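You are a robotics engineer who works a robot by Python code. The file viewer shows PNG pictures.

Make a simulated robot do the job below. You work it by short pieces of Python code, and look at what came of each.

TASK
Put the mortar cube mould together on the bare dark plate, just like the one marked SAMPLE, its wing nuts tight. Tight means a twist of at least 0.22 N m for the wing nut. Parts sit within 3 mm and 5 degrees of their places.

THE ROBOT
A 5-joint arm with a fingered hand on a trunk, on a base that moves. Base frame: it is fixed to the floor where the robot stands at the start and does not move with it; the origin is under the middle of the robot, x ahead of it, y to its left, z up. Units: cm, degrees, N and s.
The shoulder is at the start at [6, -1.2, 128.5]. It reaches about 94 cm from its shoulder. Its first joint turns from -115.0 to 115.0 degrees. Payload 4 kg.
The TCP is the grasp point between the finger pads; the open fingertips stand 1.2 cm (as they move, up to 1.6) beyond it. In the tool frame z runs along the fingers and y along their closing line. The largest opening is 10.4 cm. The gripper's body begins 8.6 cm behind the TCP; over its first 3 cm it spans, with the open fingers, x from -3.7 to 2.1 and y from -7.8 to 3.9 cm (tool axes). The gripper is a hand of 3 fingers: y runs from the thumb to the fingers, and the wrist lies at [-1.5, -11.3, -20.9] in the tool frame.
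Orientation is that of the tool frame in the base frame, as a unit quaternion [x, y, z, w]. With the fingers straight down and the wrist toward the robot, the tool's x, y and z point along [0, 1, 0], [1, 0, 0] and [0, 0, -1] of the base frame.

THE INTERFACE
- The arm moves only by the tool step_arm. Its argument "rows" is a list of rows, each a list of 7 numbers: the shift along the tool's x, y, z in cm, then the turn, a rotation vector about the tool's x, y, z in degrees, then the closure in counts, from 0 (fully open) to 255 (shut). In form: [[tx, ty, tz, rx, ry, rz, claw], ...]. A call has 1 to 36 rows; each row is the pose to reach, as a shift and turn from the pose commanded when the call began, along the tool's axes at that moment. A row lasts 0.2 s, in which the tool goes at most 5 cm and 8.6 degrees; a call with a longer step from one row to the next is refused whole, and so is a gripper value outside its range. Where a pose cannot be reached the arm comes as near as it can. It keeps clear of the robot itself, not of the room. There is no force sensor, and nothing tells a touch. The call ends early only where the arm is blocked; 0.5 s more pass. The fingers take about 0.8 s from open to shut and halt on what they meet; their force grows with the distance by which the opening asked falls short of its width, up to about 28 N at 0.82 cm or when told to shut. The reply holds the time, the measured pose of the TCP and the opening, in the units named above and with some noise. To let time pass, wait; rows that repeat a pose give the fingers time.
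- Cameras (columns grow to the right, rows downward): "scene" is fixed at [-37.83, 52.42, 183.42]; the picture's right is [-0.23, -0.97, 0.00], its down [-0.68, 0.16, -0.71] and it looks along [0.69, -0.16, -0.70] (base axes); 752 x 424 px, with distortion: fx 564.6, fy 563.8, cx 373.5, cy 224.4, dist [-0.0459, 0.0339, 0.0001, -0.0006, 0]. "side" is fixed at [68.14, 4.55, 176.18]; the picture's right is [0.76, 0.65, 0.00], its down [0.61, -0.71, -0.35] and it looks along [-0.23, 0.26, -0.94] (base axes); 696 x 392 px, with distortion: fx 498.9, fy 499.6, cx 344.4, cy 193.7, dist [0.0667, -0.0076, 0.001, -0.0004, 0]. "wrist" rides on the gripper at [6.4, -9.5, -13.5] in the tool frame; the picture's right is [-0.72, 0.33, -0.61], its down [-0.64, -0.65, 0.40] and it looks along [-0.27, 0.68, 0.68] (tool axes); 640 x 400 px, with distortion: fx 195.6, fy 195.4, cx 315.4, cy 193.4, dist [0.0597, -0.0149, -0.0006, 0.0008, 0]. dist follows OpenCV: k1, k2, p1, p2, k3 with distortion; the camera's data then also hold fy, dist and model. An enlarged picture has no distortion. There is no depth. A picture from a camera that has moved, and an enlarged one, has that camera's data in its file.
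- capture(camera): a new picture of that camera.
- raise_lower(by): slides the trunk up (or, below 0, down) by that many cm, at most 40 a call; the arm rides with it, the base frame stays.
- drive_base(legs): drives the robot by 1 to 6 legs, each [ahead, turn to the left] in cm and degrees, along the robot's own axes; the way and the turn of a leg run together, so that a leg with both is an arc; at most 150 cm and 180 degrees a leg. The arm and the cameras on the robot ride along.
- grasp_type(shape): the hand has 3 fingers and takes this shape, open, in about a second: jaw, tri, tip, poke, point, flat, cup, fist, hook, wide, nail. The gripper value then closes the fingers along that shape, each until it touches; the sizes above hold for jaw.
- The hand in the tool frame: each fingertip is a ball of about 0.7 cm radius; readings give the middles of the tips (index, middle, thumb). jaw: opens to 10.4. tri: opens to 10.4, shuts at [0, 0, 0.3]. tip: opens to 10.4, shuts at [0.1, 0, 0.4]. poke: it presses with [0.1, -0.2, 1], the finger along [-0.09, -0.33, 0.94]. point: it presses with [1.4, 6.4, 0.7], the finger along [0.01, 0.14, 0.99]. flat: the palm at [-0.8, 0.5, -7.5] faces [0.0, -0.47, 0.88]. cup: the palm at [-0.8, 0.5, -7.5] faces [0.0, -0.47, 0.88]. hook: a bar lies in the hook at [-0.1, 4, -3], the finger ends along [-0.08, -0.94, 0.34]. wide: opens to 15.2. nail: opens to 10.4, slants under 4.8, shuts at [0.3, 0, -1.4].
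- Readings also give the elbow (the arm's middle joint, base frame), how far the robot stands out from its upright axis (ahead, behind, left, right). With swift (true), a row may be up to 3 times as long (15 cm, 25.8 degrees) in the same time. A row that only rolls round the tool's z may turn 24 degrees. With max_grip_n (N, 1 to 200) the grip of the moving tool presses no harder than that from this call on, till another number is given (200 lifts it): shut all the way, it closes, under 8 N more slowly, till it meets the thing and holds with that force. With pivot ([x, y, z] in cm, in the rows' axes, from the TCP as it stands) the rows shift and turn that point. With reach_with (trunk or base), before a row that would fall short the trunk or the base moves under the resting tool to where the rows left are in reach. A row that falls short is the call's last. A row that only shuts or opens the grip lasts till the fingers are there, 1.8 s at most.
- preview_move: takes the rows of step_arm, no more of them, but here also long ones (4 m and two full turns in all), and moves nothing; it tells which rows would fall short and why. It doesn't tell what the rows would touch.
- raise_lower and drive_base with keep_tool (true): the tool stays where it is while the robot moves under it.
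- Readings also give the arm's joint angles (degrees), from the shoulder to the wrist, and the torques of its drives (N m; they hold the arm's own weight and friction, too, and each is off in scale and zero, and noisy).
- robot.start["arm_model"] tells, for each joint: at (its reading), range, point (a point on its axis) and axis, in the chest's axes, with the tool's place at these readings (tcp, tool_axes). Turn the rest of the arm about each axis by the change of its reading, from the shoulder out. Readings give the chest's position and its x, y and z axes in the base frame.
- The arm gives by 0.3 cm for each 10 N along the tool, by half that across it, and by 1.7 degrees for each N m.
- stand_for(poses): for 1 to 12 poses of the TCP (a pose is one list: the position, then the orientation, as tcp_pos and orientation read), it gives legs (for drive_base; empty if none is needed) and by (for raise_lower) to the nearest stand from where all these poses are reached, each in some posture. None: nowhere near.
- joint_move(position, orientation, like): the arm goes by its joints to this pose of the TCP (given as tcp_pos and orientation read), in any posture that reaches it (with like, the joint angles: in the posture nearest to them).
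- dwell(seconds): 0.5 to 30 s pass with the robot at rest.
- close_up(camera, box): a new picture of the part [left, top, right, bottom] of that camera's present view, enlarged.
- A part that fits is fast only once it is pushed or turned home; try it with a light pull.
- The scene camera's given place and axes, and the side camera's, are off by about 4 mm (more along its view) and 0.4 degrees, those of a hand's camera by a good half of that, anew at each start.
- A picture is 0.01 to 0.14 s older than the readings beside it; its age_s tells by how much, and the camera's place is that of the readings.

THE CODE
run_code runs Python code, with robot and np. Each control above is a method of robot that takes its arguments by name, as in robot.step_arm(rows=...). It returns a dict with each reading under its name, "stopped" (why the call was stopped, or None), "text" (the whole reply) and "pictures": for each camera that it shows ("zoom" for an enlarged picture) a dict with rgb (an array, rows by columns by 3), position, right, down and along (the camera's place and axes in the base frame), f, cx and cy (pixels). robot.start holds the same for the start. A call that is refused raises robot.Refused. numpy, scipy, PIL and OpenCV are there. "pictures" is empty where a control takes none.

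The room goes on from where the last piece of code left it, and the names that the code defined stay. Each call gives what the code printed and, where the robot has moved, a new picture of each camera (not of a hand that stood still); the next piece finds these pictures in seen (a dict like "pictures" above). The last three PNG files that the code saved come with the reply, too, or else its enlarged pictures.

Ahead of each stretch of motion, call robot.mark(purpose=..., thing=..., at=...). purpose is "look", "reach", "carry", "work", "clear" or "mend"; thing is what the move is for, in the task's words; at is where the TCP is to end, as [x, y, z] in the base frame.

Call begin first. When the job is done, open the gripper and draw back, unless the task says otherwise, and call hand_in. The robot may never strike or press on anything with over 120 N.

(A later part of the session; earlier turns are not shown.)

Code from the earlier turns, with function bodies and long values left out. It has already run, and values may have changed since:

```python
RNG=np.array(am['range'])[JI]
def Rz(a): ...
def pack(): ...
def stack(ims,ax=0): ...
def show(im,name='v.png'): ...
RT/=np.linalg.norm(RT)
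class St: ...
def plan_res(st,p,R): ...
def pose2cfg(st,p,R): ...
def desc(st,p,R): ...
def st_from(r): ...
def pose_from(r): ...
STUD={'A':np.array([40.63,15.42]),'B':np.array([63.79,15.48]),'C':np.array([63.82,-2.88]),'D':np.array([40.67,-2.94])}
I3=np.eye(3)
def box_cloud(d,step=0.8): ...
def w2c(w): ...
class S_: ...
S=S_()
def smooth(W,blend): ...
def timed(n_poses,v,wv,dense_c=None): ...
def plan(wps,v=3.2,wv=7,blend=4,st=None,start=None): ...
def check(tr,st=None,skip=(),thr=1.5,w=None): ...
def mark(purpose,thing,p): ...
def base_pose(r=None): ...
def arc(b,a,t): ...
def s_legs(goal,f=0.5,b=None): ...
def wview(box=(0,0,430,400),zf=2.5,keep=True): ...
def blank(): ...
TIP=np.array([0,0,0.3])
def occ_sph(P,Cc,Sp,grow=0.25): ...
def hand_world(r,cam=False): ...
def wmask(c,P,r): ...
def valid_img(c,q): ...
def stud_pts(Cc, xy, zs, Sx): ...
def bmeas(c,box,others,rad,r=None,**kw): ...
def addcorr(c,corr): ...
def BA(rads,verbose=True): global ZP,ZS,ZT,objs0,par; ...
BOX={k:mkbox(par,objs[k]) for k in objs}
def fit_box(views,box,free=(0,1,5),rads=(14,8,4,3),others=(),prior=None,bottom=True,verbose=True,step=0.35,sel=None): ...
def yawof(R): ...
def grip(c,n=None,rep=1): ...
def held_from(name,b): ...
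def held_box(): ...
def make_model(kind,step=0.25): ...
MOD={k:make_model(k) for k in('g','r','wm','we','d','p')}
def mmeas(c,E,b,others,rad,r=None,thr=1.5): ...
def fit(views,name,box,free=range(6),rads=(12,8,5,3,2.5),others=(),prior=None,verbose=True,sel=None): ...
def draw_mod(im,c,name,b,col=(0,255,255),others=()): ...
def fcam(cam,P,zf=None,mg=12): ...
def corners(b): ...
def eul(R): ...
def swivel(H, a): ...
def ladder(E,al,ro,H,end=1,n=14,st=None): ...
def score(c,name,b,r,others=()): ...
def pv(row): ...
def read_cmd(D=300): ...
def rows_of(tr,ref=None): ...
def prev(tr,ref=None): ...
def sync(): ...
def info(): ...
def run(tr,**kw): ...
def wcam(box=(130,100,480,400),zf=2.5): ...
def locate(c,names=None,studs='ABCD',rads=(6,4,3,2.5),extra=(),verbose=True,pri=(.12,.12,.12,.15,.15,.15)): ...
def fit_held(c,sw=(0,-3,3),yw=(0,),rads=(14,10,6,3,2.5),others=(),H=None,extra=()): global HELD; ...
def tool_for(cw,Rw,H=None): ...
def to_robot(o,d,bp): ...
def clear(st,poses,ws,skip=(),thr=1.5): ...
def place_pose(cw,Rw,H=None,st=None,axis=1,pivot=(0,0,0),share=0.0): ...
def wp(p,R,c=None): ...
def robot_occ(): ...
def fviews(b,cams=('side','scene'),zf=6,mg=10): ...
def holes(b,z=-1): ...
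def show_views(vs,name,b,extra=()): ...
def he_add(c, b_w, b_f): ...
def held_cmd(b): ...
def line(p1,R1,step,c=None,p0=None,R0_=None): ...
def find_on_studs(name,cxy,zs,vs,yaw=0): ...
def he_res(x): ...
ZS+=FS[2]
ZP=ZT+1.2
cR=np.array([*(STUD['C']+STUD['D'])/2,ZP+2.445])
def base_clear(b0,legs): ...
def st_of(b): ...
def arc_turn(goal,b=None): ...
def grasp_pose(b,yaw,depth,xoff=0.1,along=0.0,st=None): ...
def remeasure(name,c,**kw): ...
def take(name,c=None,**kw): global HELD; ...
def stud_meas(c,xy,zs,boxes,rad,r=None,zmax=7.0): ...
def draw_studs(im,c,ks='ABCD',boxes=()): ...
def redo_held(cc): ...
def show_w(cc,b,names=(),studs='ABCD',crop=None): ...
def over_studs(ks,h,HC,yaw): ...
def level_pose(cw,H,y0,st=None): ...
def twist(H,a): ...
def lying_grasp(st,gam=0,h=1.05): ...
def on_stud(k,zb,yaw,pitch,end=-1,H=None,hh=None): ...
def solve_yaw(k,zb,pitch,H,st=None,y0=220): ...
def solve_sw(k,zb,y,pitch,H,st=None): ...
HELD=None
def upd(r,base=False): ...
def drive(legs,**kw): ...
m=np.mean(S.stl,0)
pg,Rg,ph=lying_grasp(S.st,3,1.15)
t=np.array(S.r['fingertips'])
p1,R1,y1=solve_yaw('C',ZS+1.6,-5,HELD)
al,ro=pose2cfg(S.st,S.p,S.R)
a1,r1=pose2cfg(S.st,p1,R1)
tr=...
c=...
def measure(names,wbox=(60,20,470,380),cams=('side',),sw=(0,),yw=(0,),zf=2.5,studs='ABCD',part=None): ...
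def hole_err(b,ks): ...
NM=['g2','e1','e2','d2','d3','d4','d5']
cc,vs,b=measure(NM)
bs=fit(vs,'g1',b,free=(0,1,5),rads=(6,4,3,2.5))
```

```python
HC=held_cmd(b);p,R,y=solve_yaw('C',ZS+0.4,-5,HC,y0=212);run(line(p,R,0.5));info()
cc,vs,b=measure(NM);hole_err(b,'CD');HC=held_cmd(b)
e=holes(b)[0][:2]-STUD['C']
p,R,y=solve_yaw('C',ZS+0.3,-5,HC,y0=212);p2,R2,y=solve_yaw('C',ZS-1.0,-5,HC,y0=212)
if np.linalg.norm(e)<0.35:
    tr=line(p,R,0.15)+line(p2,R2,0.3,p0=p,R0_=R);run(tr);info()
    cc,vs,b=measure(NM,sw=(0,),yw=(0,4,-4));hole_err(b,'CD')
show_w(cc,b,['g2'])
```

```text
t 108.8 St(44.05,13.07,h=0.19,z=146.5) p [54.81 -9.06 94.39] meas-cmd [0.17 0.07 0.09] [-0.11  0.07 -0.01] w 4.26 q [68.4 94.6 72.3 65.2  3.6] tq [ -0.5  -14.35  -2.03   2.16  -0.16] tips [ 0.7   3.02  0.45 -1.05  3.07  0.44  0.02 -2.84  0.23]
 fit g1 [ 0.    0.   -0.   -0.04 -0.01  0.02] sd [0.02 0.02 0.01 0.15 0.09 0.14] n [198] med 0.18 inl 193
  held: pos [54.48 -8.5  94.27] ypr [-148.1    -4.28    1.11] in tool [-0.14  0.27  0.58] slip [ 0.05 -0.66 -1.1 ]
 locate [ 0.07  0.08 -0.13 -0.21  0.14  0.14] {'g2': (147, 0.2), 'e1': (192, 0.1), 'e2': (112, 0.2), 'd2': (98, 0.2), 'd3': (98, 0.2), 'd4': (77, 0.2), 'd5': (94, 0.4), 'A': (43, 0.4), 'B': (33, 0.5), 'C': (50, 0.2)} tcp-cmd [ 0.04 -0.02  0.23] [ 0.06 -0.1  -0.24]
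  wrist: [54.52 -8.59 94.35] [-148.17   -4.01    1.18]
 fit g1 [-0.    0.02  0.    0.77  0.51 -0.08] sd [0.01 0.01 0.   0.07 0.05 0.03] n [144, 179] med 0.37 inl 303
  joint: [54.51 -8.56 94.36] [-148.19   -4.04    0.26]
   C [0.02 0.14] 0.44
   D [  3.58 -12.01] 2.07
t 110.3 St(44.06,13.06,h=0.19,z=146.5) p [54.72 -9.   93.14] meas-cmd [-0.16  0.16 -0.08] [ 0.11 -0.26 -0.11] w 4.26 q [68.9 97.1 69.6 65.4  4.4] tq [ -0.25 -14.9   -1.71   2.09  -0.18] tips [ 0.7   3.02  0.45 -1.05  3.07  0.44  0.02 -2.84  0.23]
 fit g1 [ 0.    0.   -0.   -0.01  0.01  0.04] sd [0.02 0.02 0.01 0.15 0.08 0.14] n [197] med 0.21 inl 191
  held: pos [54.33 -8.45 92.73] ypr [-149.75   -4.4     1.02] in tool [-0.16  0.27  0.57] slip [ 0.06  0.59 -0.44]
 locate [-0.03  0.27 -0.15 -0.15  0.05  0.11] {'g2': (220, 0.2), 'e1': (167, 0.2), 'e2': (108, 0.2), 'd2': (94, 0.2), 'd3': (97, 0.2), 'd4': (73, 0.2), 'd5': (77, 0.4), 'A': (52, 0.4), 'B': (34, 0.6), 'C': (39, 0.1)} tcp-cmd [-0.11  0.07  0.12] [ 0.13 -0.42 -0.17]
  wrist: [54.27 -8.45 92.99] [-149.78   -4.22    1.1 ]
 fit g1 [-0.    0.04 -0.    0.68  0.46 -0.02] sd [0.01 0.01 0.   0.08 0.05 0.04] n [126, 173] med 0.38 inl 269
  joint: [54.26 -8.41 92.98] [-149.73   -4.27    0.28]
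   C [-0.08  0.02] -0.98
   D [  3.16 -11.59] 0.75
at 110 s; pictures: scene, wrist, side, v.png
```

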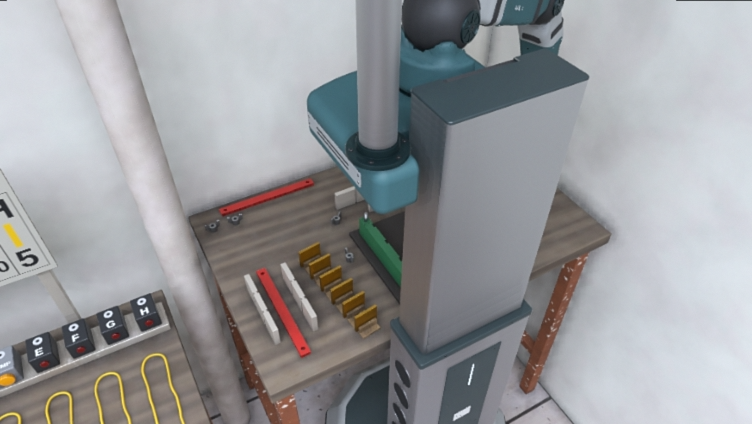

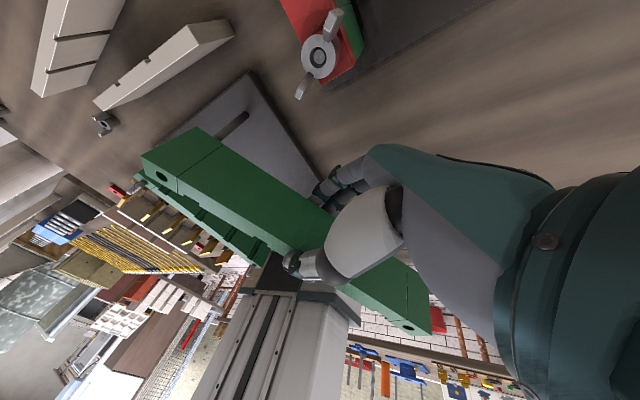

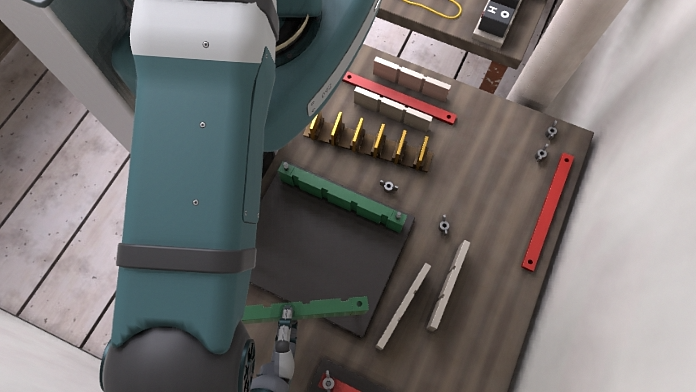

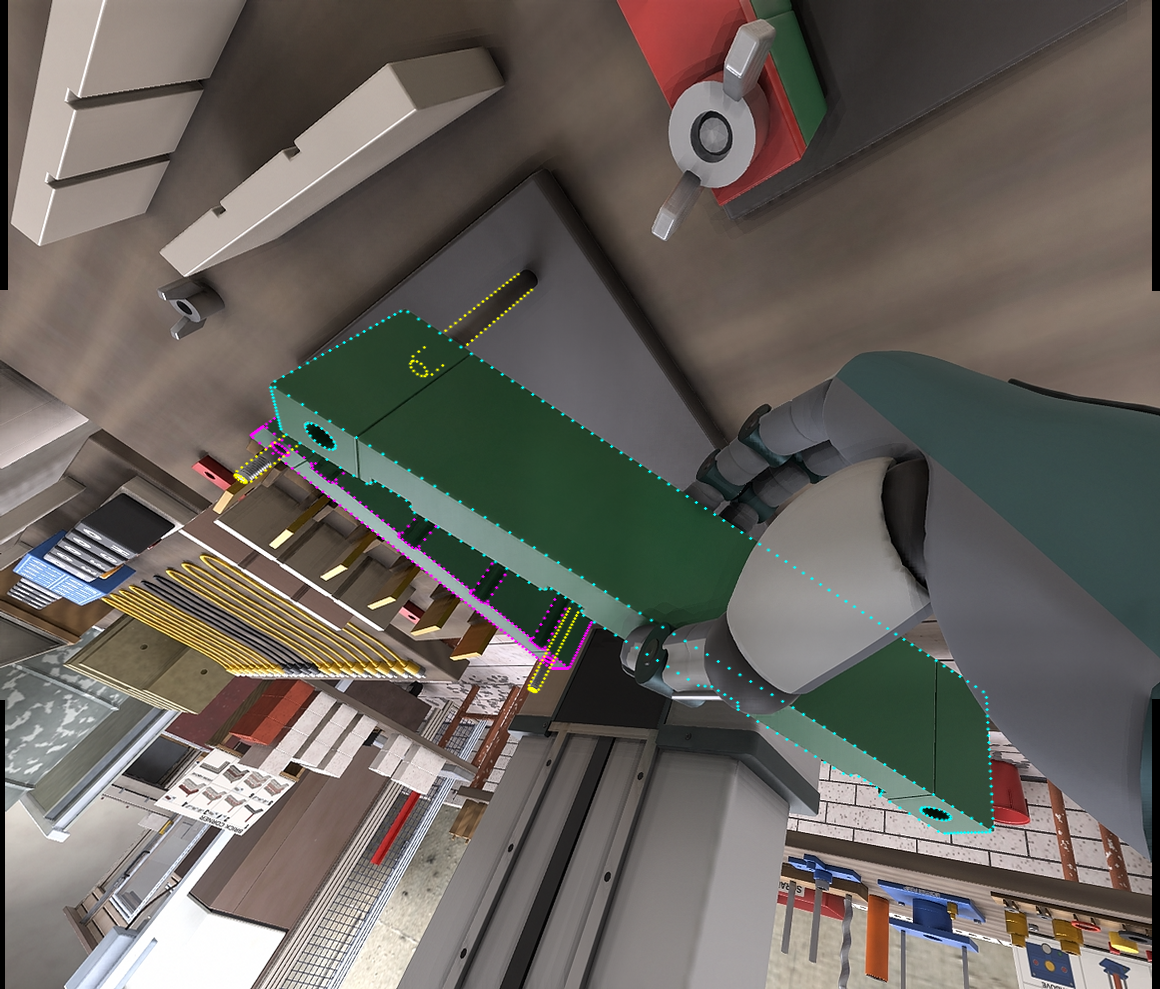

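```python
HC=held_cmd(b);y0=yawof(b[1])%360;tr=[];n=13
for t in np.arange(1,n+1)/n:
    s=t*t*(3-2*t)*0.5+t*0.5;p,R,h,a=solve_sw('C',ZS-1.0,y0+(180.3-y0)*s,-4.8,HC);tr.append((p,R,S.c))
print(a,tr[0][0]-S.p)
if check(tr,w=4.5,thr=1.5,skip=('studC','studD')):
    mark('work','green side wall',p);run(tr);info();HELD=swivel(HELD,a)
    cc,vs,b=measure(NM,sw=(0,-3,-6),yw=(0,4,-4));hole_err(b,'CD');print([(HELD[2].T@(np.array(t)-HELD[1])).round(2) for t in S.r['fingertips']])
show_w(cc,b,['g2'])
```

```text
31.55972006858102 [-0.03  0.22  0.08]
13 rows q [67. 96. 70. 59.  5.] [69. 97. 79. 66.  5.] OK {}
t 113.2 St(44.06,13.05,h=0.19,z=146.5) p [53.1  -3.42 93.21] meas-cmd [-0.04 -0.11  0.  ] [-0.2  -0.21 -0.5 ] w 4.21 q [67.4 96.  79.5 58.9  4.9] tq [ -0.52 -12.98   0.85   2.22  -0.3 ] tips [ 0.59  3.11  0.35 -1.05  3.07  0.44  0.12 -2.7   0.33]
 fit g1 [ 0.    0.    0.    0.01 -0.   -0.01] sd [0.01 0.01 0.01 0.17 0.07 0.11] n [183] med 0.23 inl 180
  held: pos [52.88 -2.74 92.91] ypr [-178.84   -6.47    1.24] in tool [0.04 0.26 0.74] slip [ 0.05 -1.2   1.49]
 locate [ 0.14  0.14 -0.11 -0.15  0.15  0.13] {'g2': (203, 0.2), 'e1': (86, 0.1), 'e2': (28, 0.1), 'd2': (99, 0.2), 'd3': (108, 0.2), 'd4': (79, 0.2), 'd5': (100, 0.2), 'A': (32, 0.5), 'B': (37, 0.4), 'C': (31, 0.1)} tcp-cmd [-0.05 -0.15  0.05] [-0.07 -0.36 -0.54]
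  wrist: [52.82 -2.86 93.01] [-178.91   -6.24    1.1 ]
 fit g1 [ 0.    0.02 -0.    0.49  0.01 -0.12] sd [0.   0.   0.01 0.08 0.03 0.03] n [152, 166] med 0.37 inl 296
  joint: [52.83 -2.84 93.01] [-178.97   -6.24    0.6 ]
   C [-0.09  0.05] -1.34
   D [ 0.08 -0.34] 1.18
[array([-0.76,  0.13, -2.83]), array([ 0.83,  0.57, -2.86]), array([-0.09,  0.42,  2.95])]
at 113 s; pictures: scene, wrist, side, v.png
```

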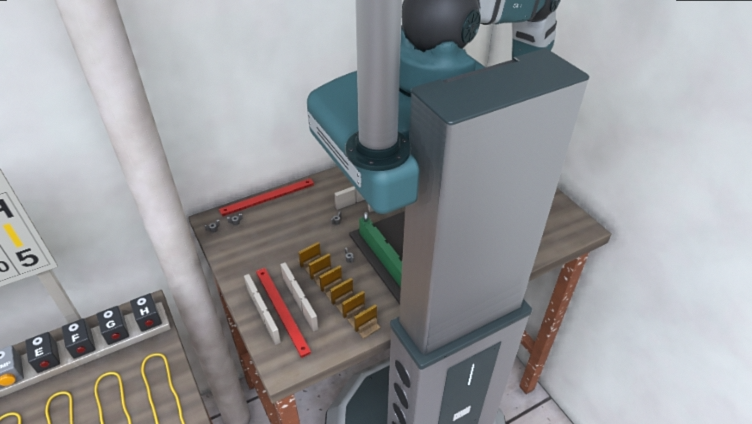

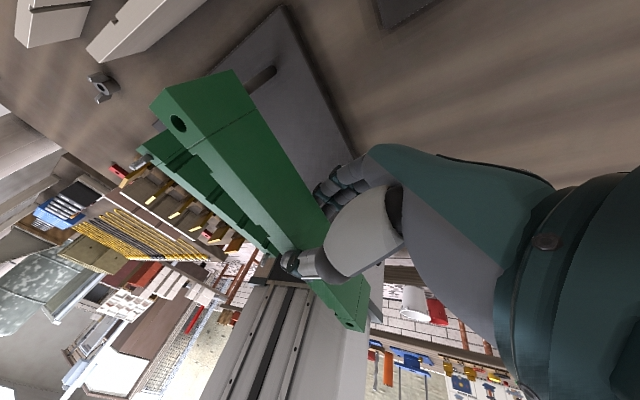

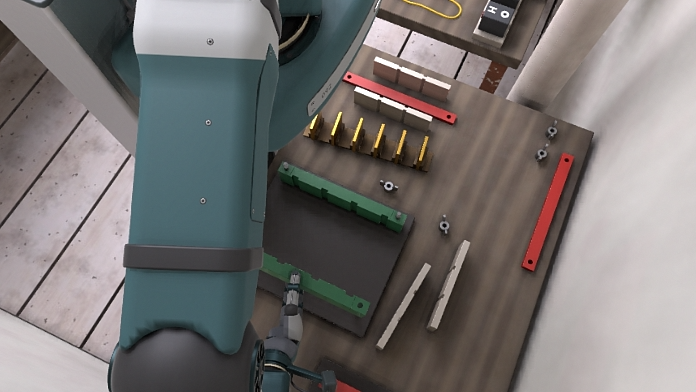

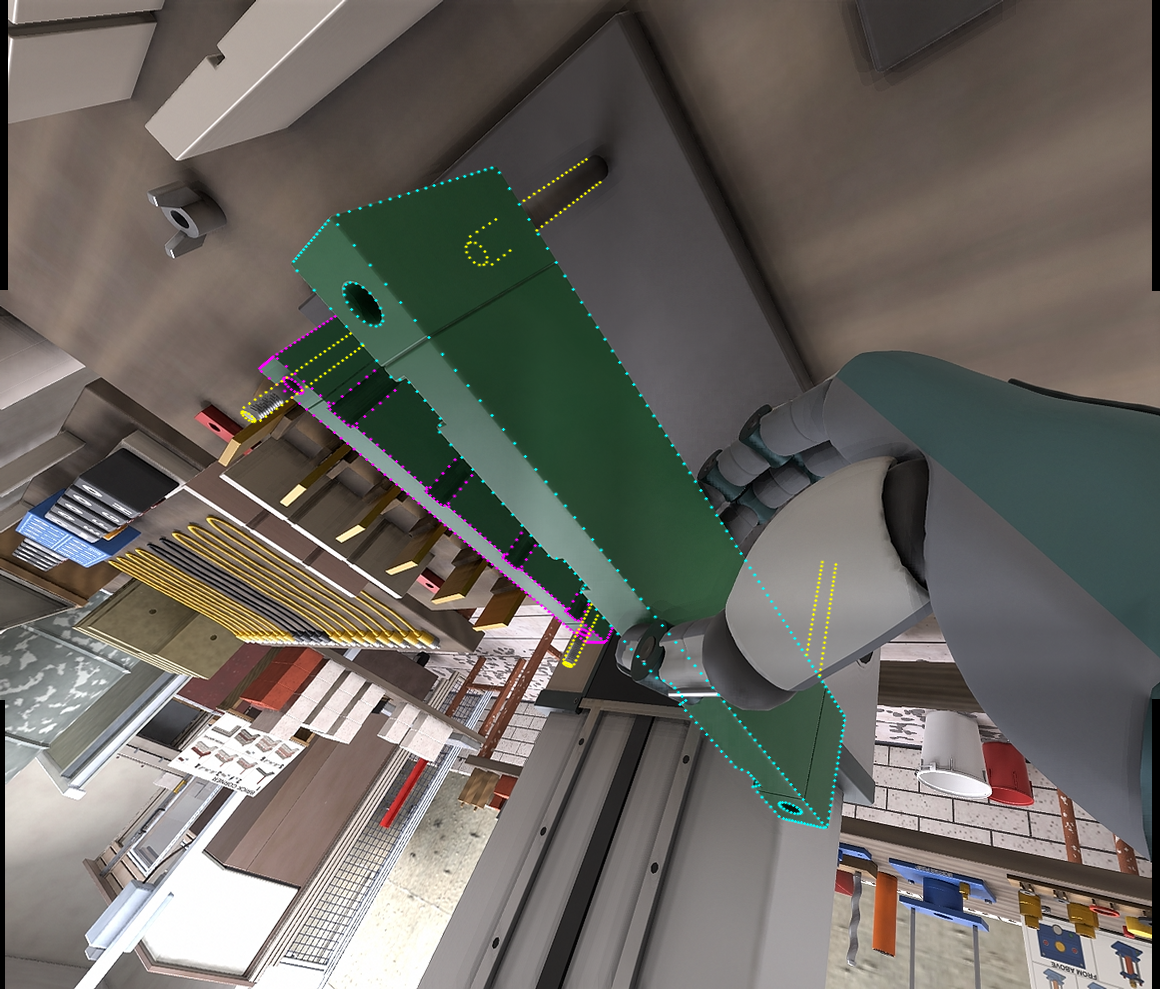

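```python
def sw_to(zb,y,pit,HC,n,zb0,y0,pit0):
    tr=[]
    for t in np.arange(1,n+1)/n:
        p,R,h,a=solve_sw('C',zb0+(zb-zb0)*t,y0+(y-y0)*t,pit0+(pit-pit0)*t,HC);tr.append((p,R,S.c))
    return tr,a
def cur(b): return holes(b)[0][2],yawof(b[1])%360,eul(b[1])[1]
HC=held_cmd(b);tr,a=sw_to(ZS-1.3,180.06,-4.1,HC,3,*cur(b));print(a,tr[-1][0]-S.p);run(tr);HELD=swivel(HELD,a)
cc,vs,b=measure(NM,sw=(0,-2),yw=(0,2,-2));hole_err(b,'CD');e=holes(b)[1][:2]-STUD['D']
if abs(e[1])<0.3:
    HC=held_cmd(b);z0,y0,p0=cur(b)
    t1,a=sw_to(z0,180.06,p0+0.3,HC,1,z0,y0,p0);t2,a=sw_to(ZS-1.6,180.06,-1.2,HC,4,z0,180.06,p0+0.3);run(t1+t2);info();HELD=swivel(HELD,a)
    cc,vs,b=measure(NM,sw=(0,-2),yw=(0,3,-3));hole_err(b,'CD')
show_views(vs,'g1',b)
```

```text
3.2082743602498685 [-0.04  0.12 -0.38]
 fit g1 [-0.    0.01 -0.   -0.04  0.01  0.01] sd [0.01 0.01 0.01 0.17 0.07 0.1 ] n [185] med 0.18 inl 184
  held: pos [52.85 -2.58 92.59] ypr [179.99  -5.08   0.6 ] in tool [0.04 0.28 0.76] slip [-0.1   0.27  0.42]
 locate [ 0.05  0.17 -0.06 -0.03  0.21 -0.07] {'g2': (200, 0.2), 'e1': (79, 0.1), 'e2': (33, 0.5), 'd2': (105, 0.2), 'd3': (102, 0.2), 'd4': (81, 0.3), 'd5': (99, 0.1), 'A': (40, 0.5), 'B': (36, 0.5), 'C': (30, 0.2)} tcp-cmd [-0.03 -0.    0.18] [ 0.25  0.25 -0.64]
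  wrist: [52.78 -2.58 92.76] [179.75  -5.03   0.4 ]
 fit g1 [-0.   -0.01  0.02  0.69 -0.08 -0.22] sd [0.   0.   0.01 0.08 0.03 0.03] n [150, 170] med 0.29 inl 312
  joint: [52.77 -2.59 92.77] [179.59  -4.95  -0.29]
   C [-0.07  0.05] -1.32
   D [0.05 0.24] 0.68
t 115.3 St(44.10,13.07,h=0.19,z=146.4) p [52.94 -3.42 91.83] meas-cmd [-0.01  0.05  0.03] [ 0.07  0.13 -0.37] w 4.24 q [66.4 97.5 78.3 57.2 -1.8] tq [ -1.07 -12.67  -0.02   1.76  -0.22] tips [ 0.59  3.11  0.35 -1.01  3.13  0.38 -0.08 -2.81  0.37]
 fit g1 [ 0.    0.   -0.    0.01  0.01  0.01] sd [0.   0.01 0.01 0.16 0.07 0.09] n [177] med 0.17 inl 177
  held: pos [52.75 -2.71 91.66] ypr [-179.17   -0.43    0.71] in tool [0.03 0.27 0.75] slip [-0.11 -0.29 -0.87]
 locate [ 0.06  0.23 -0.02 -0.24  0.07 -0.27] {'g2': (241, 0.3), 'e1': (79, 0.2), 'e2': (19, 0.6), 'd2': (91, 0.2), 'd3': (103, 0.2), 'd4': (79, 0.3), 'd5': (99, 0.1), 'A': (43, 0.5), 'B': (39, 0.6), 'C': (26, 0.1)} tcp-cmd [-0.03  0.01  0.2 ] [-0.05  0.13 -0.66]
  wrist: [52.63 -2.72 91.76] [-179.49   -0.34    0.87]
 fit g1 [ 0.    0.    0.01  0.45 -0.03 -0.07] sd [0.   0.01 0.01 0.11 0.03 0.04] n [138, 177] med 0.39 inl 286
  joint: [52.63 -2.72 91.77] [-179.56   -0.3     0.42]
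   C [0.03 0.07] -1.40
   D [ 0.06 -0.09] -1.28
at 115 s; pictures: scene, wrist, side, v.png
```

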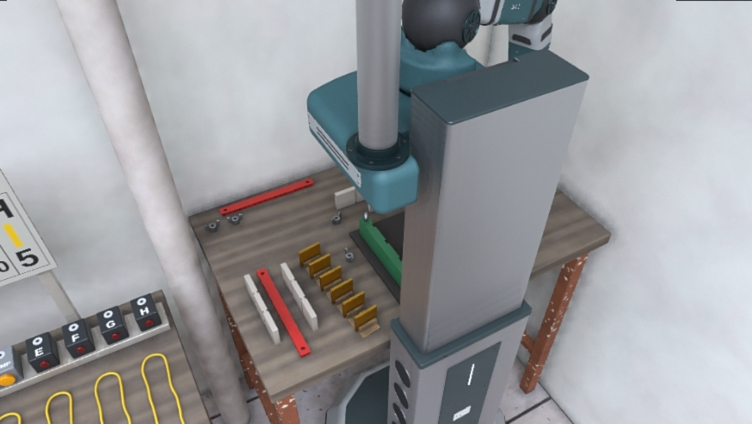

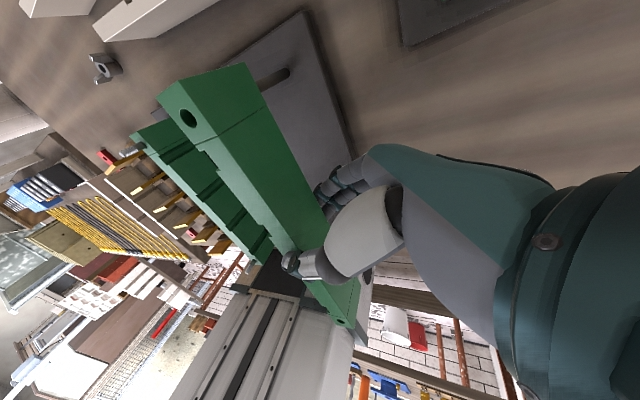

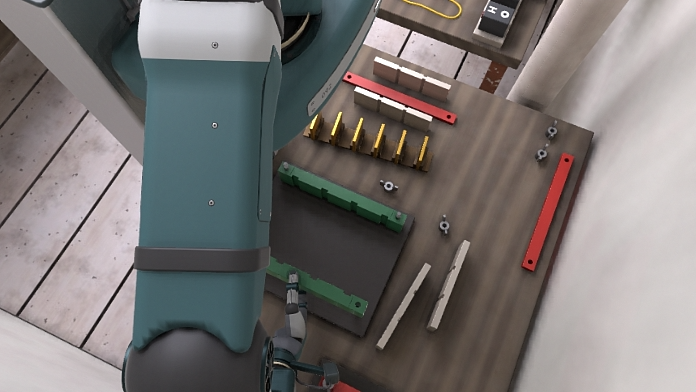

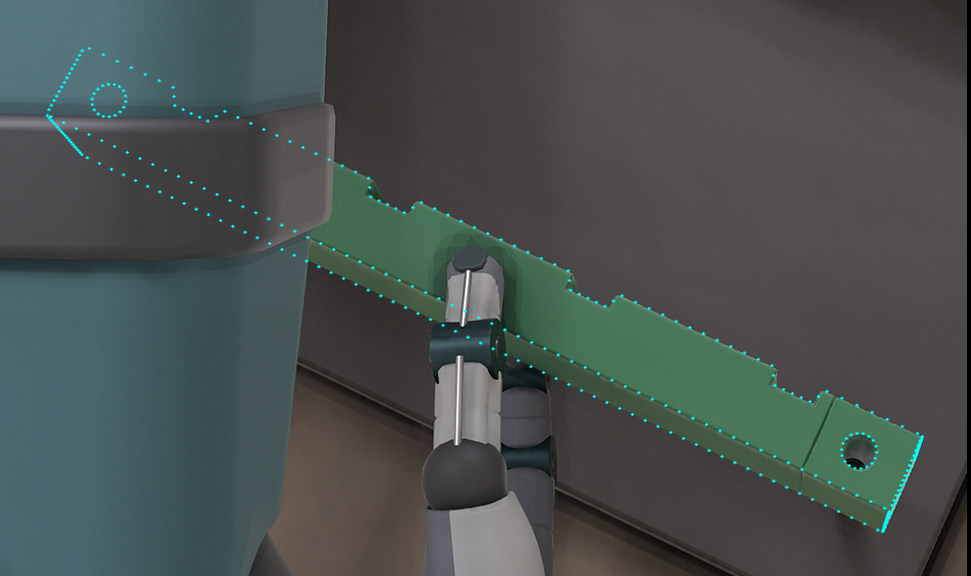

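```python
zb=b[0][2]-2.445-ZP;al,ro=pose2cfg(S.st,S.p,S.R);p1=S.p-[0,0,zb-4.05]
tr=line(S.p-[0,0,0.5],S.R,0.5)+line(p1,S.R,0.45,c=w2c(5.1),p0=S.p-[0,0,0.5]);tr=[(p,R,S.c if i==0 else w2c(5.1)) for i,(p,R,c) in enumerate(tr)]
H=HELD;HELD=None
p2=p1+[0.2,-3.2,0.1]
t2=plan([(p2,al,ro,None)],v=0.8,start=[*p1,al,ro,w2c(5.1)])
check(tr+t2,w=5.6,thr=2)
mark('carry','green side wall',p1);run(tr);mark('clear','green side wall',p2);run(t2);info()
c=wcam((60,20,470,380));cc=locate(c,names=['g2','e1','d2','d3','d4','d5'],rads=(8,6,4,3,2.5))
vs=fviews((cR,I3,(26,2.2,6)),cams=('side',));BOX['g1']=find_on_studs('g1',cR,np.arange(85.7,89.7,0.5),vs+[(cc,cc['r'])],180)
show_w(cc,None,['g1','g2'])
```

```text
12 rows q [66. 98. 67. 57. -2.] [ 69. 102.  77.  63.  -2.] OK {'plate': (0.94, 4, 5), 'sample': (1.65, 4, 38), 'table': (1.85, 4, 16)}
t 118.4 St(44.09,13.09,h=0.19,z=146.4) p [53.14 -6.62 89.93] meas-cmd [ 0.11 -0.   -0.12] [ 0.26  0.09 -0.22] w 4.92 q [ 69.3 102.7  66.5  63.9  -2.1] tq [ -0.18 -12.5   -2.35   0.77  -0.07] tips [ 0.59  3.2   0.35 -1.1   3.33  0.43  0.02 -3.29  0.27]
 locate [-0.03  0.17 -0.05 -0.12  0.09  0.08] {'g2': (279, 0.2), 'e1': (114, 0.3), 'd2': (89, 0.1), 'd3': (86, 0.2), 'd4': (75, 0.2), 'd5': (96, 0.1), 'A': (54, 0.3), 'B': (30, 0.5), 'C': (34, 0.5)} tcp-cmd [0.   0.02 0.13] [ 0.34 -0.05 -0.12]
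 fit g1 [-0.    0.01 -0.01 -0.07 -0.01 -0.03] sd [0.01 0.   0.01 0.08 0.08 0.04] n [115, 144] med 0.24 inl 245
[52.63 -2.73 85.66] [-179.96    0.1     0.74] bottom above plate -0.07
at 118 s; pictures: scene, wrist, side, v.png
```

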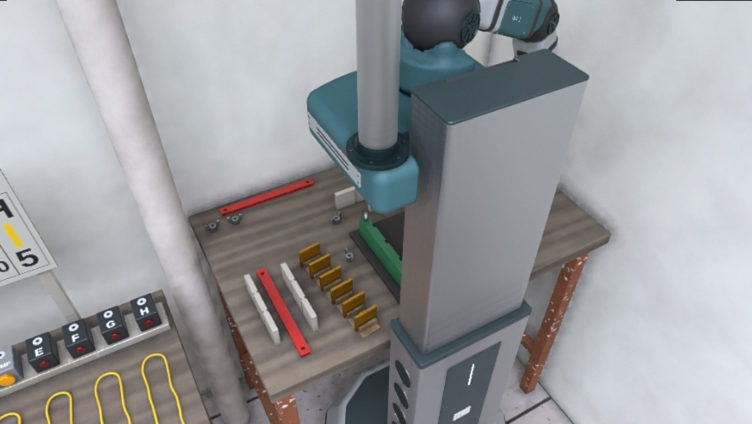

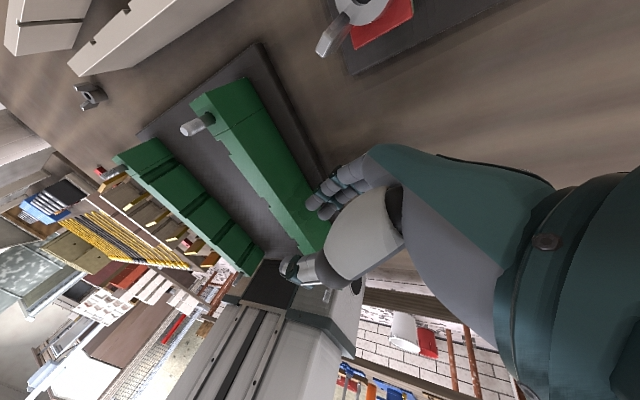

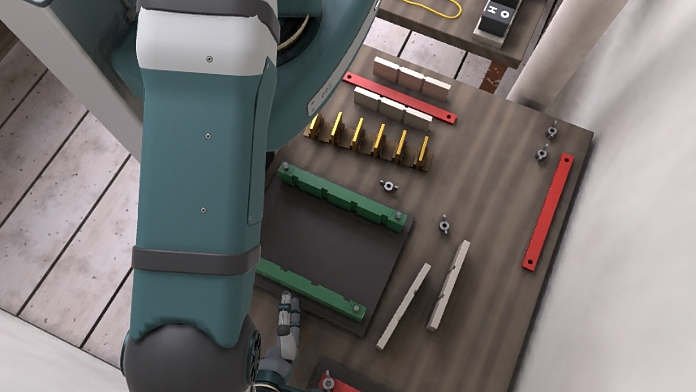

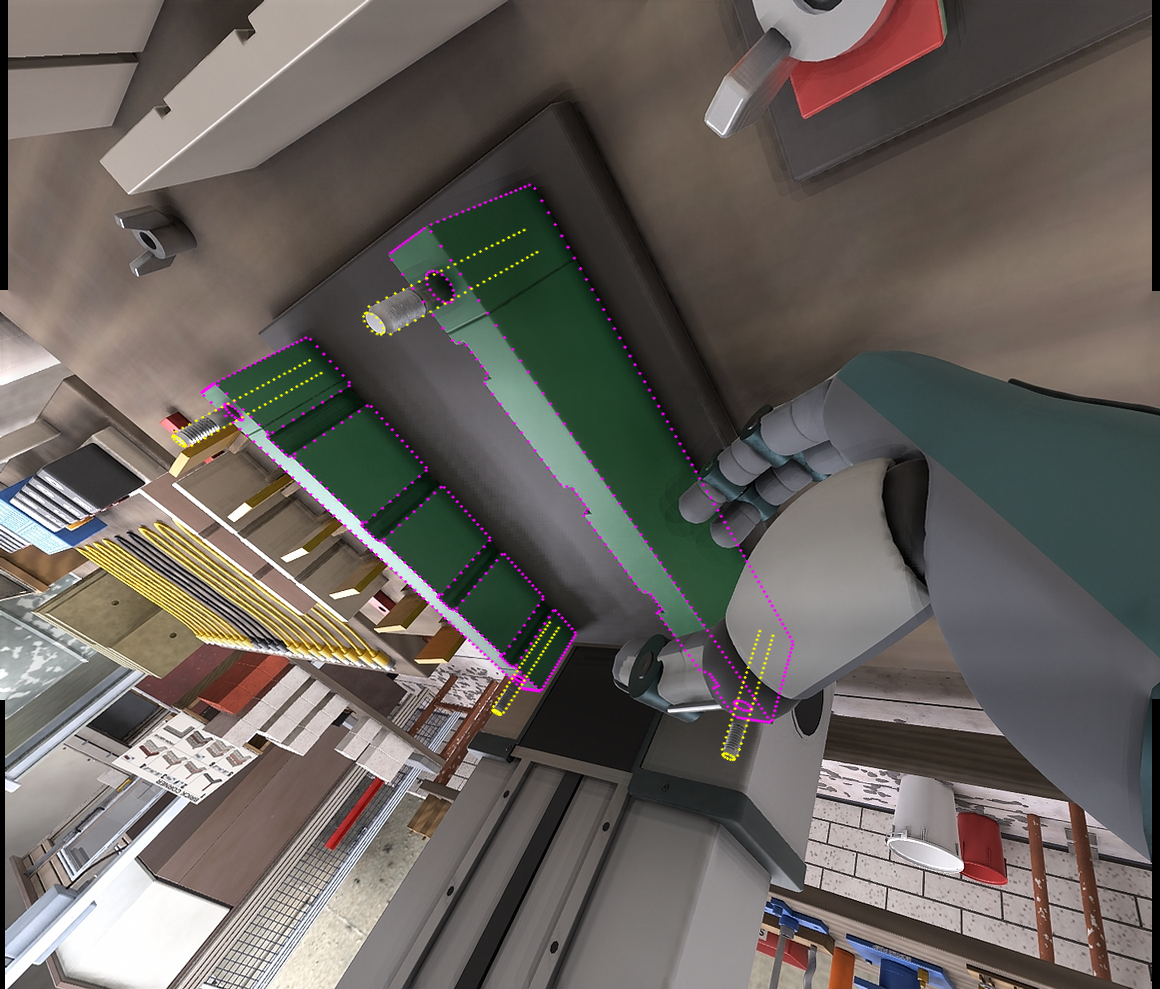

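```python
BOX['g1']=(np.array([*BOX['g1'][0][:2],ZP+2.445]),Rz(yawof(BOX['g1'][1])),MOD['g'][1]);PC=np.array([-0.15,0,0.33])
pg,Rg,ph=grasp_pose(BOX['e1'],yawof(BOX['e1'][1])-90,1.5,xoff=0.15);print(ph,desc(S.st,pg,Rg))
al,ro=pose2cfg(S.st,S.p,S.R);a1,r1=pose2cfg(S.st,pg,Rg)
tr=plan([(S.p+[-0.3,-0.3,8],al,ro,None),((60,-3,99),-5,-8,w2c(3.0)),(pg+[-1,0,8],a1,r1,None),(pg+[0,0,3.6],a1,r1,None)],v=3.5,wv=7.5,blend=4)
if check(tr,thr=2):
    mark('reach','white end wall',pg);run(tr);info();c=wcam((130,100,480,400));b=remeasure('e1',c);show_w(c,None,['e1','e2'])
```

```text
11.463089721617587 al 38 ro -19 q [ 23.  97. 115. -70. -19.] wrist [ 60.6   6.3 106.5] wrad 17.8 err 0.00
20 rows q [ 23.  65.  69. -72. -19.] [ 70. 101. 134.  63.  -2.] OK {'g1': (1.54, 0, 0), 'e1': (1.77, 19, 0)}
t 122.9 St(44.09,13.11,h=0.19,z=146.4) p [71.47  2.13 89.34] meas-cmd [-0.12  0.11  0.03] [-0.12 -0.15  0.13] w 3.02 q [ 22.5  91.3 121.7 -71.5 -18.7] tq [ -0.56 -10.23   2.23  -0.65   0.18] tips [ 0.53  2.23  0.43 -1.09  2.22  0.39  0.06 -2.33  0.37]
 fit e1 [ 0.08  0.19 -0.03] sd [0.01 0.01 0.06] n [113] med 0.08 inl 112
  e1 moved [0.08 0.19 0.  ] yaw -0.03
at 123 s; pictures: scene, wrist, side, v.png
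```

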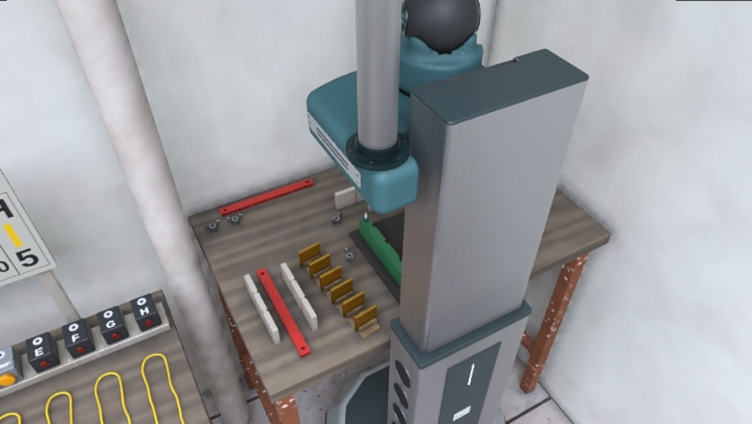

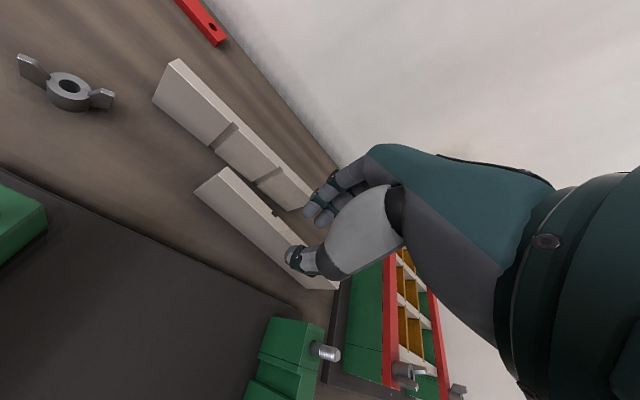

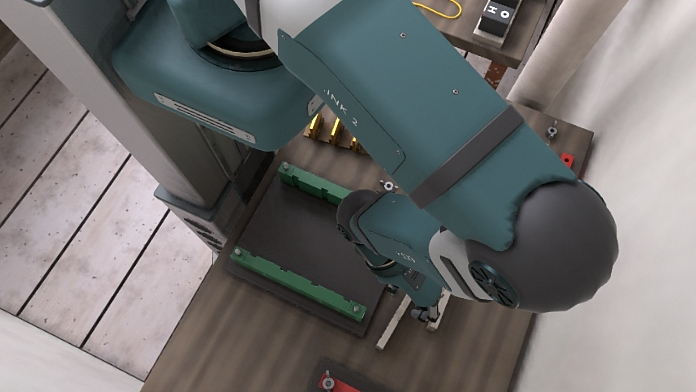

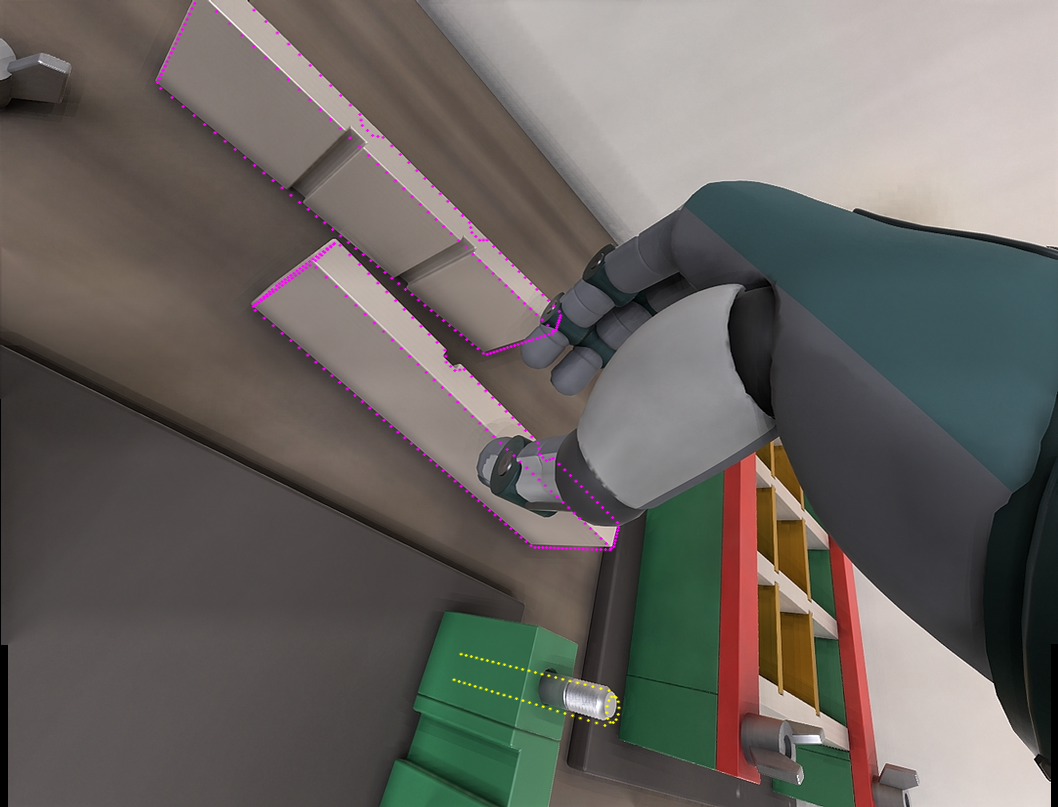

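```python
import time
info()
print(pg,Rg)
for k,b in BOX.items(): print(k,np.round(b[0],2),np.round(eul(b[1]),2),b[2])
```

```text
t 122.9 St(44.09,13.11,h=0.19,z=146.4) p [71.47  2.13 89.34] meas-cmd [-0.12  0.11  0.03] [-0.12 -0.15  0.13] w 3.02 q [ 22.5  91.3 121.7 -71.5 -18.7] tq [ -0.56 -10.23   2.23  -0.65   0.18] tips [ 0.53  2.23  0.43 -1.09  2.22  0.39  0.06 -2.33  0.37]
[71.47  2.13 85.74] [[ 0.13  0.99 -0.03]
 [ 0.97 -0.13 -0.2 ]
 [-0.2   0.   -0.98]]
r1 [53.34 42.49 82.54] [0.01 0.   0.  ] (np.float64(25.968971342423504), np.float64(2.192240995335641), np.float64(0.9148742269901763))
r2 [89.89 31.6  82.54] [89.77  0.    0.  ] (np.float64(25.968971342423504), np.float64(2.192240995335641), np.float64(0.9148742269901763))
m1 [53.62 38.11 84.52] [-0.01  0.    0.  ] (np.float64(16.926248341361923), np.float64(1.1749272467524488), np.float64(4.892894469893427))
m2 [54.35 46.5  84.52] [0.24 0.   0.  ] (np.float64(16.926248341361923), np.float64(1.1749272467524488), np.float64(4.892894469893427))
e1 [71.45  1.92 84.52] [82.38  0.    0.  ] (np.float64(16.926248341361923), np.float64(1.1749272467524488), np.float64(4.892894469893427))
e2 [77.44  8.93 84.52] [90.04  0.    0.  ] (np.float64(16.926248341361923), np.float64(1.1749272467524488), np.float64(4.892894469893427))
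plate [52.61  6.44 82.7 ] [0.06 0.   0.  ] (np.float64(28.905882273139483), np.float64(24.941841848986446), np.float64(1.0088430526744645))
d0 [40.81 28.27 85.13] [97.45  0.    0.  ] (np.float64(5.431793185165001), np.float64(0.585197159160553), np.float64(4.892895720379653))
d1 [45.27 28.84 85.13] [97.4  0.   0. ] (np.float64(5.431793185165001), np.float64(0.585197159160553), np.float64(4.892895720379653))
d2 [49.73 29.4  85.13] [97.39  0.    0.  ] (np.float64(5.431793185165001), np.float64(0.585197159160553), np.float64(4.892895720379653))
d3 [54.19 29.97 85.13] [97.16  0.    0.  ] (np.float64(5.431793185165001), np.float64(0.585197159160553), np.float64(4.892895720379653))
d4 [58.64 30.54 85.13] [97.57  0.    0.  ] (np.float64(5.431793185165001), np.float64(0.585197159160553), np.float64(4.892895720379653))
d5 [63.1  31.1  85.13] [97.35  0.    0.  ] (np.float64(5.431793185165001), np.float64(0.585197159160553), np.float64(4.892895720379653))
g2 [52.55 15.6  85.72] [ 0.03 -0.08 -0.12] (25.95, 2.19, 4.89)
g1 [52.63 -2.73 85.72] [-179.96    0.      0.  ] (25.95, 2.19, 4.89)
at 123 s; pictures: none, as the robot has not moved
```

```python
ims=[robot.capture(camera=k)['pictures'][k]['rgb'] for k in('scene','side','wrist')]
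show(stack(ims,0) if 'stack' in globals() else ims[0])
tr=line(pg,Rg,1.4);check(tr,skip=('e1',),w=3.0);print(desc(S.st,pg,Rg));print(TIP,PC,RNG)
```

```text
3 rows q [ 23.  93. 115. -71. -19.] [ 23.  97. 119. -70. -19.] OK {'e2': (1.25, 2, 3)}
al 38 ro -19 q [ 23.  97. 115. -70. -19.] wrist [ 60.6   6.3 106.5] wrad 17.8 err 0.02
[0.  0.  0.3] [-0.15  0.    0.33] [[-112.   112. ]
 [ -18.   155. ]
 [   2.   147. ]
 [-115.3  115.3]
 [-172.   172. ]]
at 123 s; pictures: v.png
```

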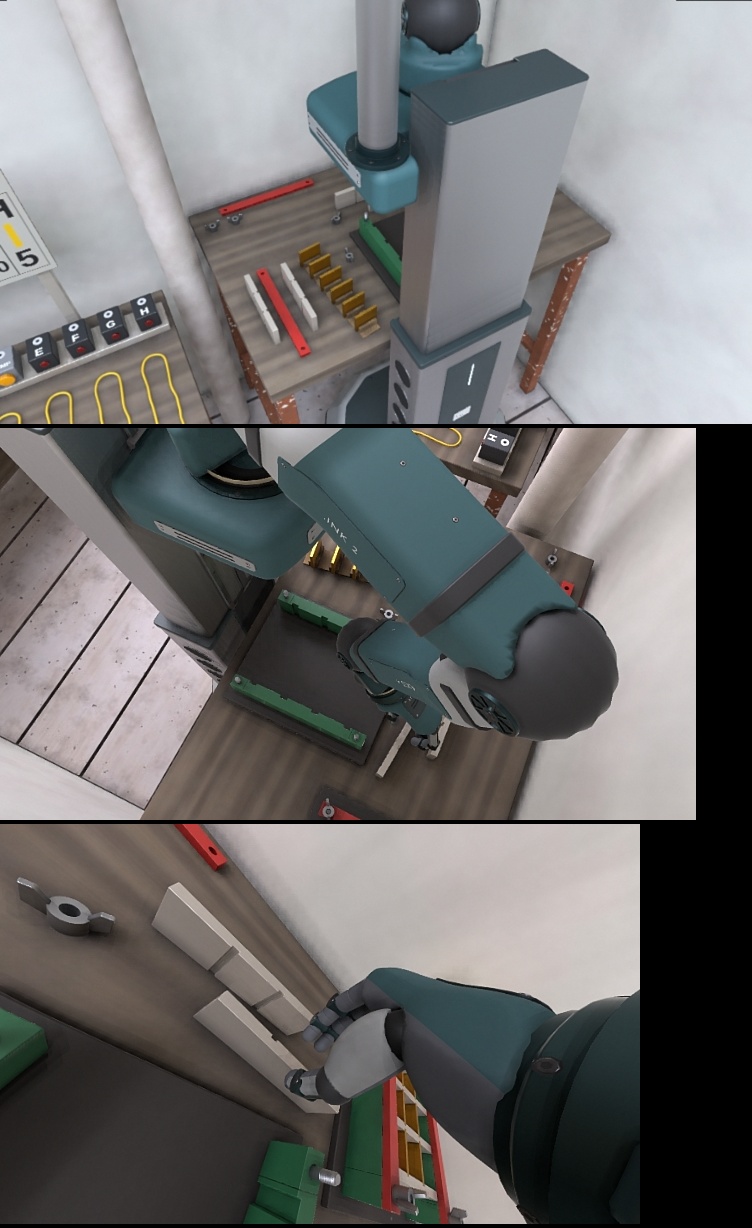

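```python
mark('reach','white end wall',pg)
run(line(pg,Rg,1.4));info()
grip(w2c(0.2),rep=1);info()
c=wcam((150,100,420,330),2.5);b=remeasure('e1',locate(c,names=['e2','g1','g2'],studs='BC'))
im=c['rgb'].copy();show(im)
```

```text
t 124.0 St(44.09,13.12,h=0.19,z=146.4) p [71.47  2.13 85.74] meas-cmd [0.03 0.12 0.08] [-0.11 -0.16  0.14] w 3.02 q [ 22.6  96.8 114.9 -70.3 -18.7] tq [  0.09 -10.42   2.27  -0.68   0.07] tips [ 0.53  2.23  0.43 -1.09  2.22  0.39  0.06 -2.33  0.37]
t 125.5 St(44.07,13.13,h=0.19,z=146.4) p [71.47  2.13 85.74] meas-cmd [0.04 0.07 0.05] [-0.18 -0.07  0.05] w 0.79 q [ 22.6  96.9 114.9 -70.2 -18.8] tq [ -0.32 -10.8    2.77  -0.84   0.14] tips [ 0.76  0.84  0.35 -1.26  1.    0.38  0.05 -1.17  0.18]
 locate [ 0.02  0.11 -0.07 -0.11 -0.02 -0.04] {'e2': (62, 0.2), 'g1': (37, 0.4)} tcp-cmd [-0.03  0.02  0.04] [-0.08 -0.02  0.15]
 fit e1 [-0.01  0.1  -0.66] sd [0.01 0.01 0.07] n [83] med 0.22 inl 82
  e1 moved [-0.01  0.1   0.  ] yaw -0.66
at 125 s; pictures: scene, wrist, side, v.png
```

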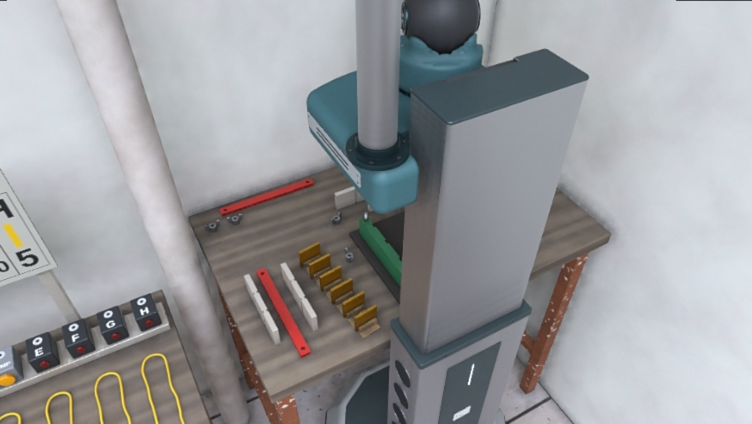

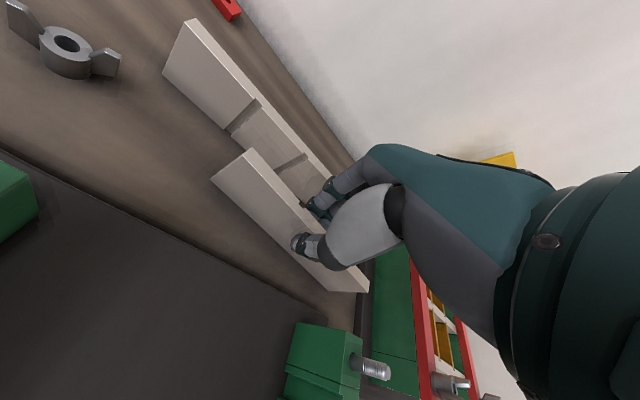

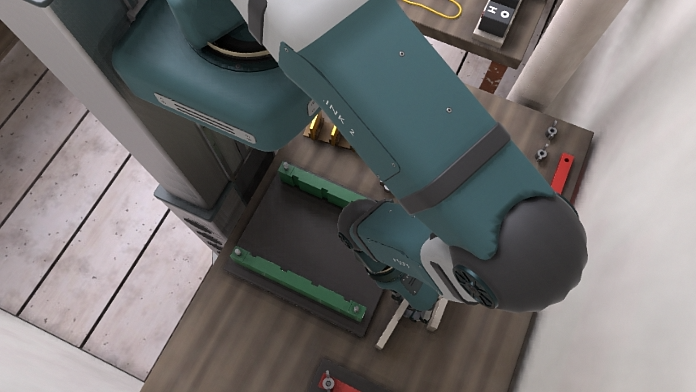

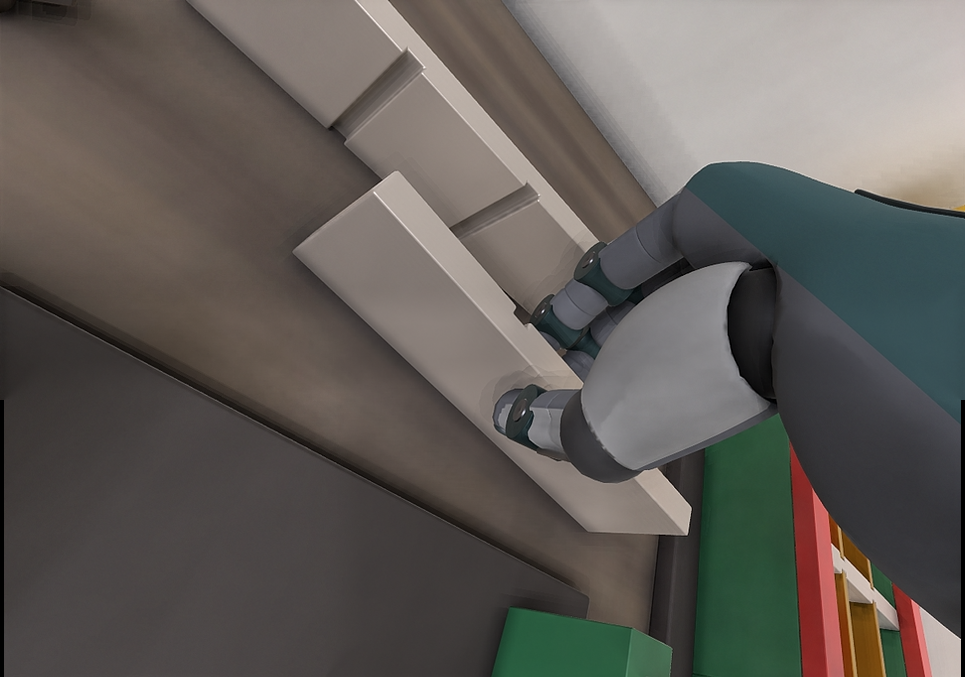

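```python
BOX['e1']=b;take('e1')
p1=S.p+[0,0,3.0]
mark('carry','white end wall',[43.3,6.44,86.9])
run(line(S.p+[0,0,0.8],S.R,0.4)+line(p1,S.R,1.1,p0=S.p+[0,0,0.8]));info()
cc,vs,b=measure(['e2','g1','g2'],wbox=(100,80,440,400),cams=('side',),sw=(0,-3,3),yw=(0,4,-4),studs='BC')
show_w(cc,b,['e2','g1','g2'],'BC')
H=held_cmd(b);print(H)
```

```text
t 126.9 St(44.06,13.13,h=0.19,z=146.4) p [71.47  2.13 88.74] meas-cmd [-0.08 -0.04  0.11] [-0.17 -0.07  0.06] w 0.68 q [ 22.7  92.  120.7 -71.2 -18.8] tq [ -0.56 -10.97   2.67  -0.9    0.14] tips [ 0.56  0.99  0.47 -1.08  0.91  0.35  0.11 -1.21  0.26]
 fit e1 [ 0.   -0.   -0.   -0.02  0.04 -0.02] sd [0.02 0.01 0.03 0.15 0.2  0.13] n [131] med 0.11 inl 134
  held: pos [71.39  2.12 87.59] ypr [78.01 -1.91  0.25] in tool [ 0.17 -0.06  1.28] slip [0.88 2.03 3.46]
 locate [0.04 0.07 0.02 0.02 0.08 0.19] {'e2': (101, 0.1), 'g1': (52, 0.4), 'C': (37, 0.3)} tcp-cmd [-0.04  0.    0.13] [-0.16  0.17 -0.01]
  wrist: [71.35  2.05 87.59] [78.14 -1.82  0.37]
 fit e1 [ 0.01 -0.01 -0.01 -0.01  0.12 -0.  ] sd [0.01 0.01 0.02 0.11 0.13 0.08] n [40, 126] med 0.20 inl 156
  joint: [71.36  2.04 87.58] [78.14 -1.79  0.49]
('e1', array([ 0.13, -0.1 ,  1.16]), array([[ 0.97,  0.07, -0.23],
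       [ 0.07, -1.  ,  0.01],
       [-0.23, -0.02, -0.97]]), (16.93, 1.18, 4.89))
at 127 s; pictures: scene, wrist, side, v.png
```

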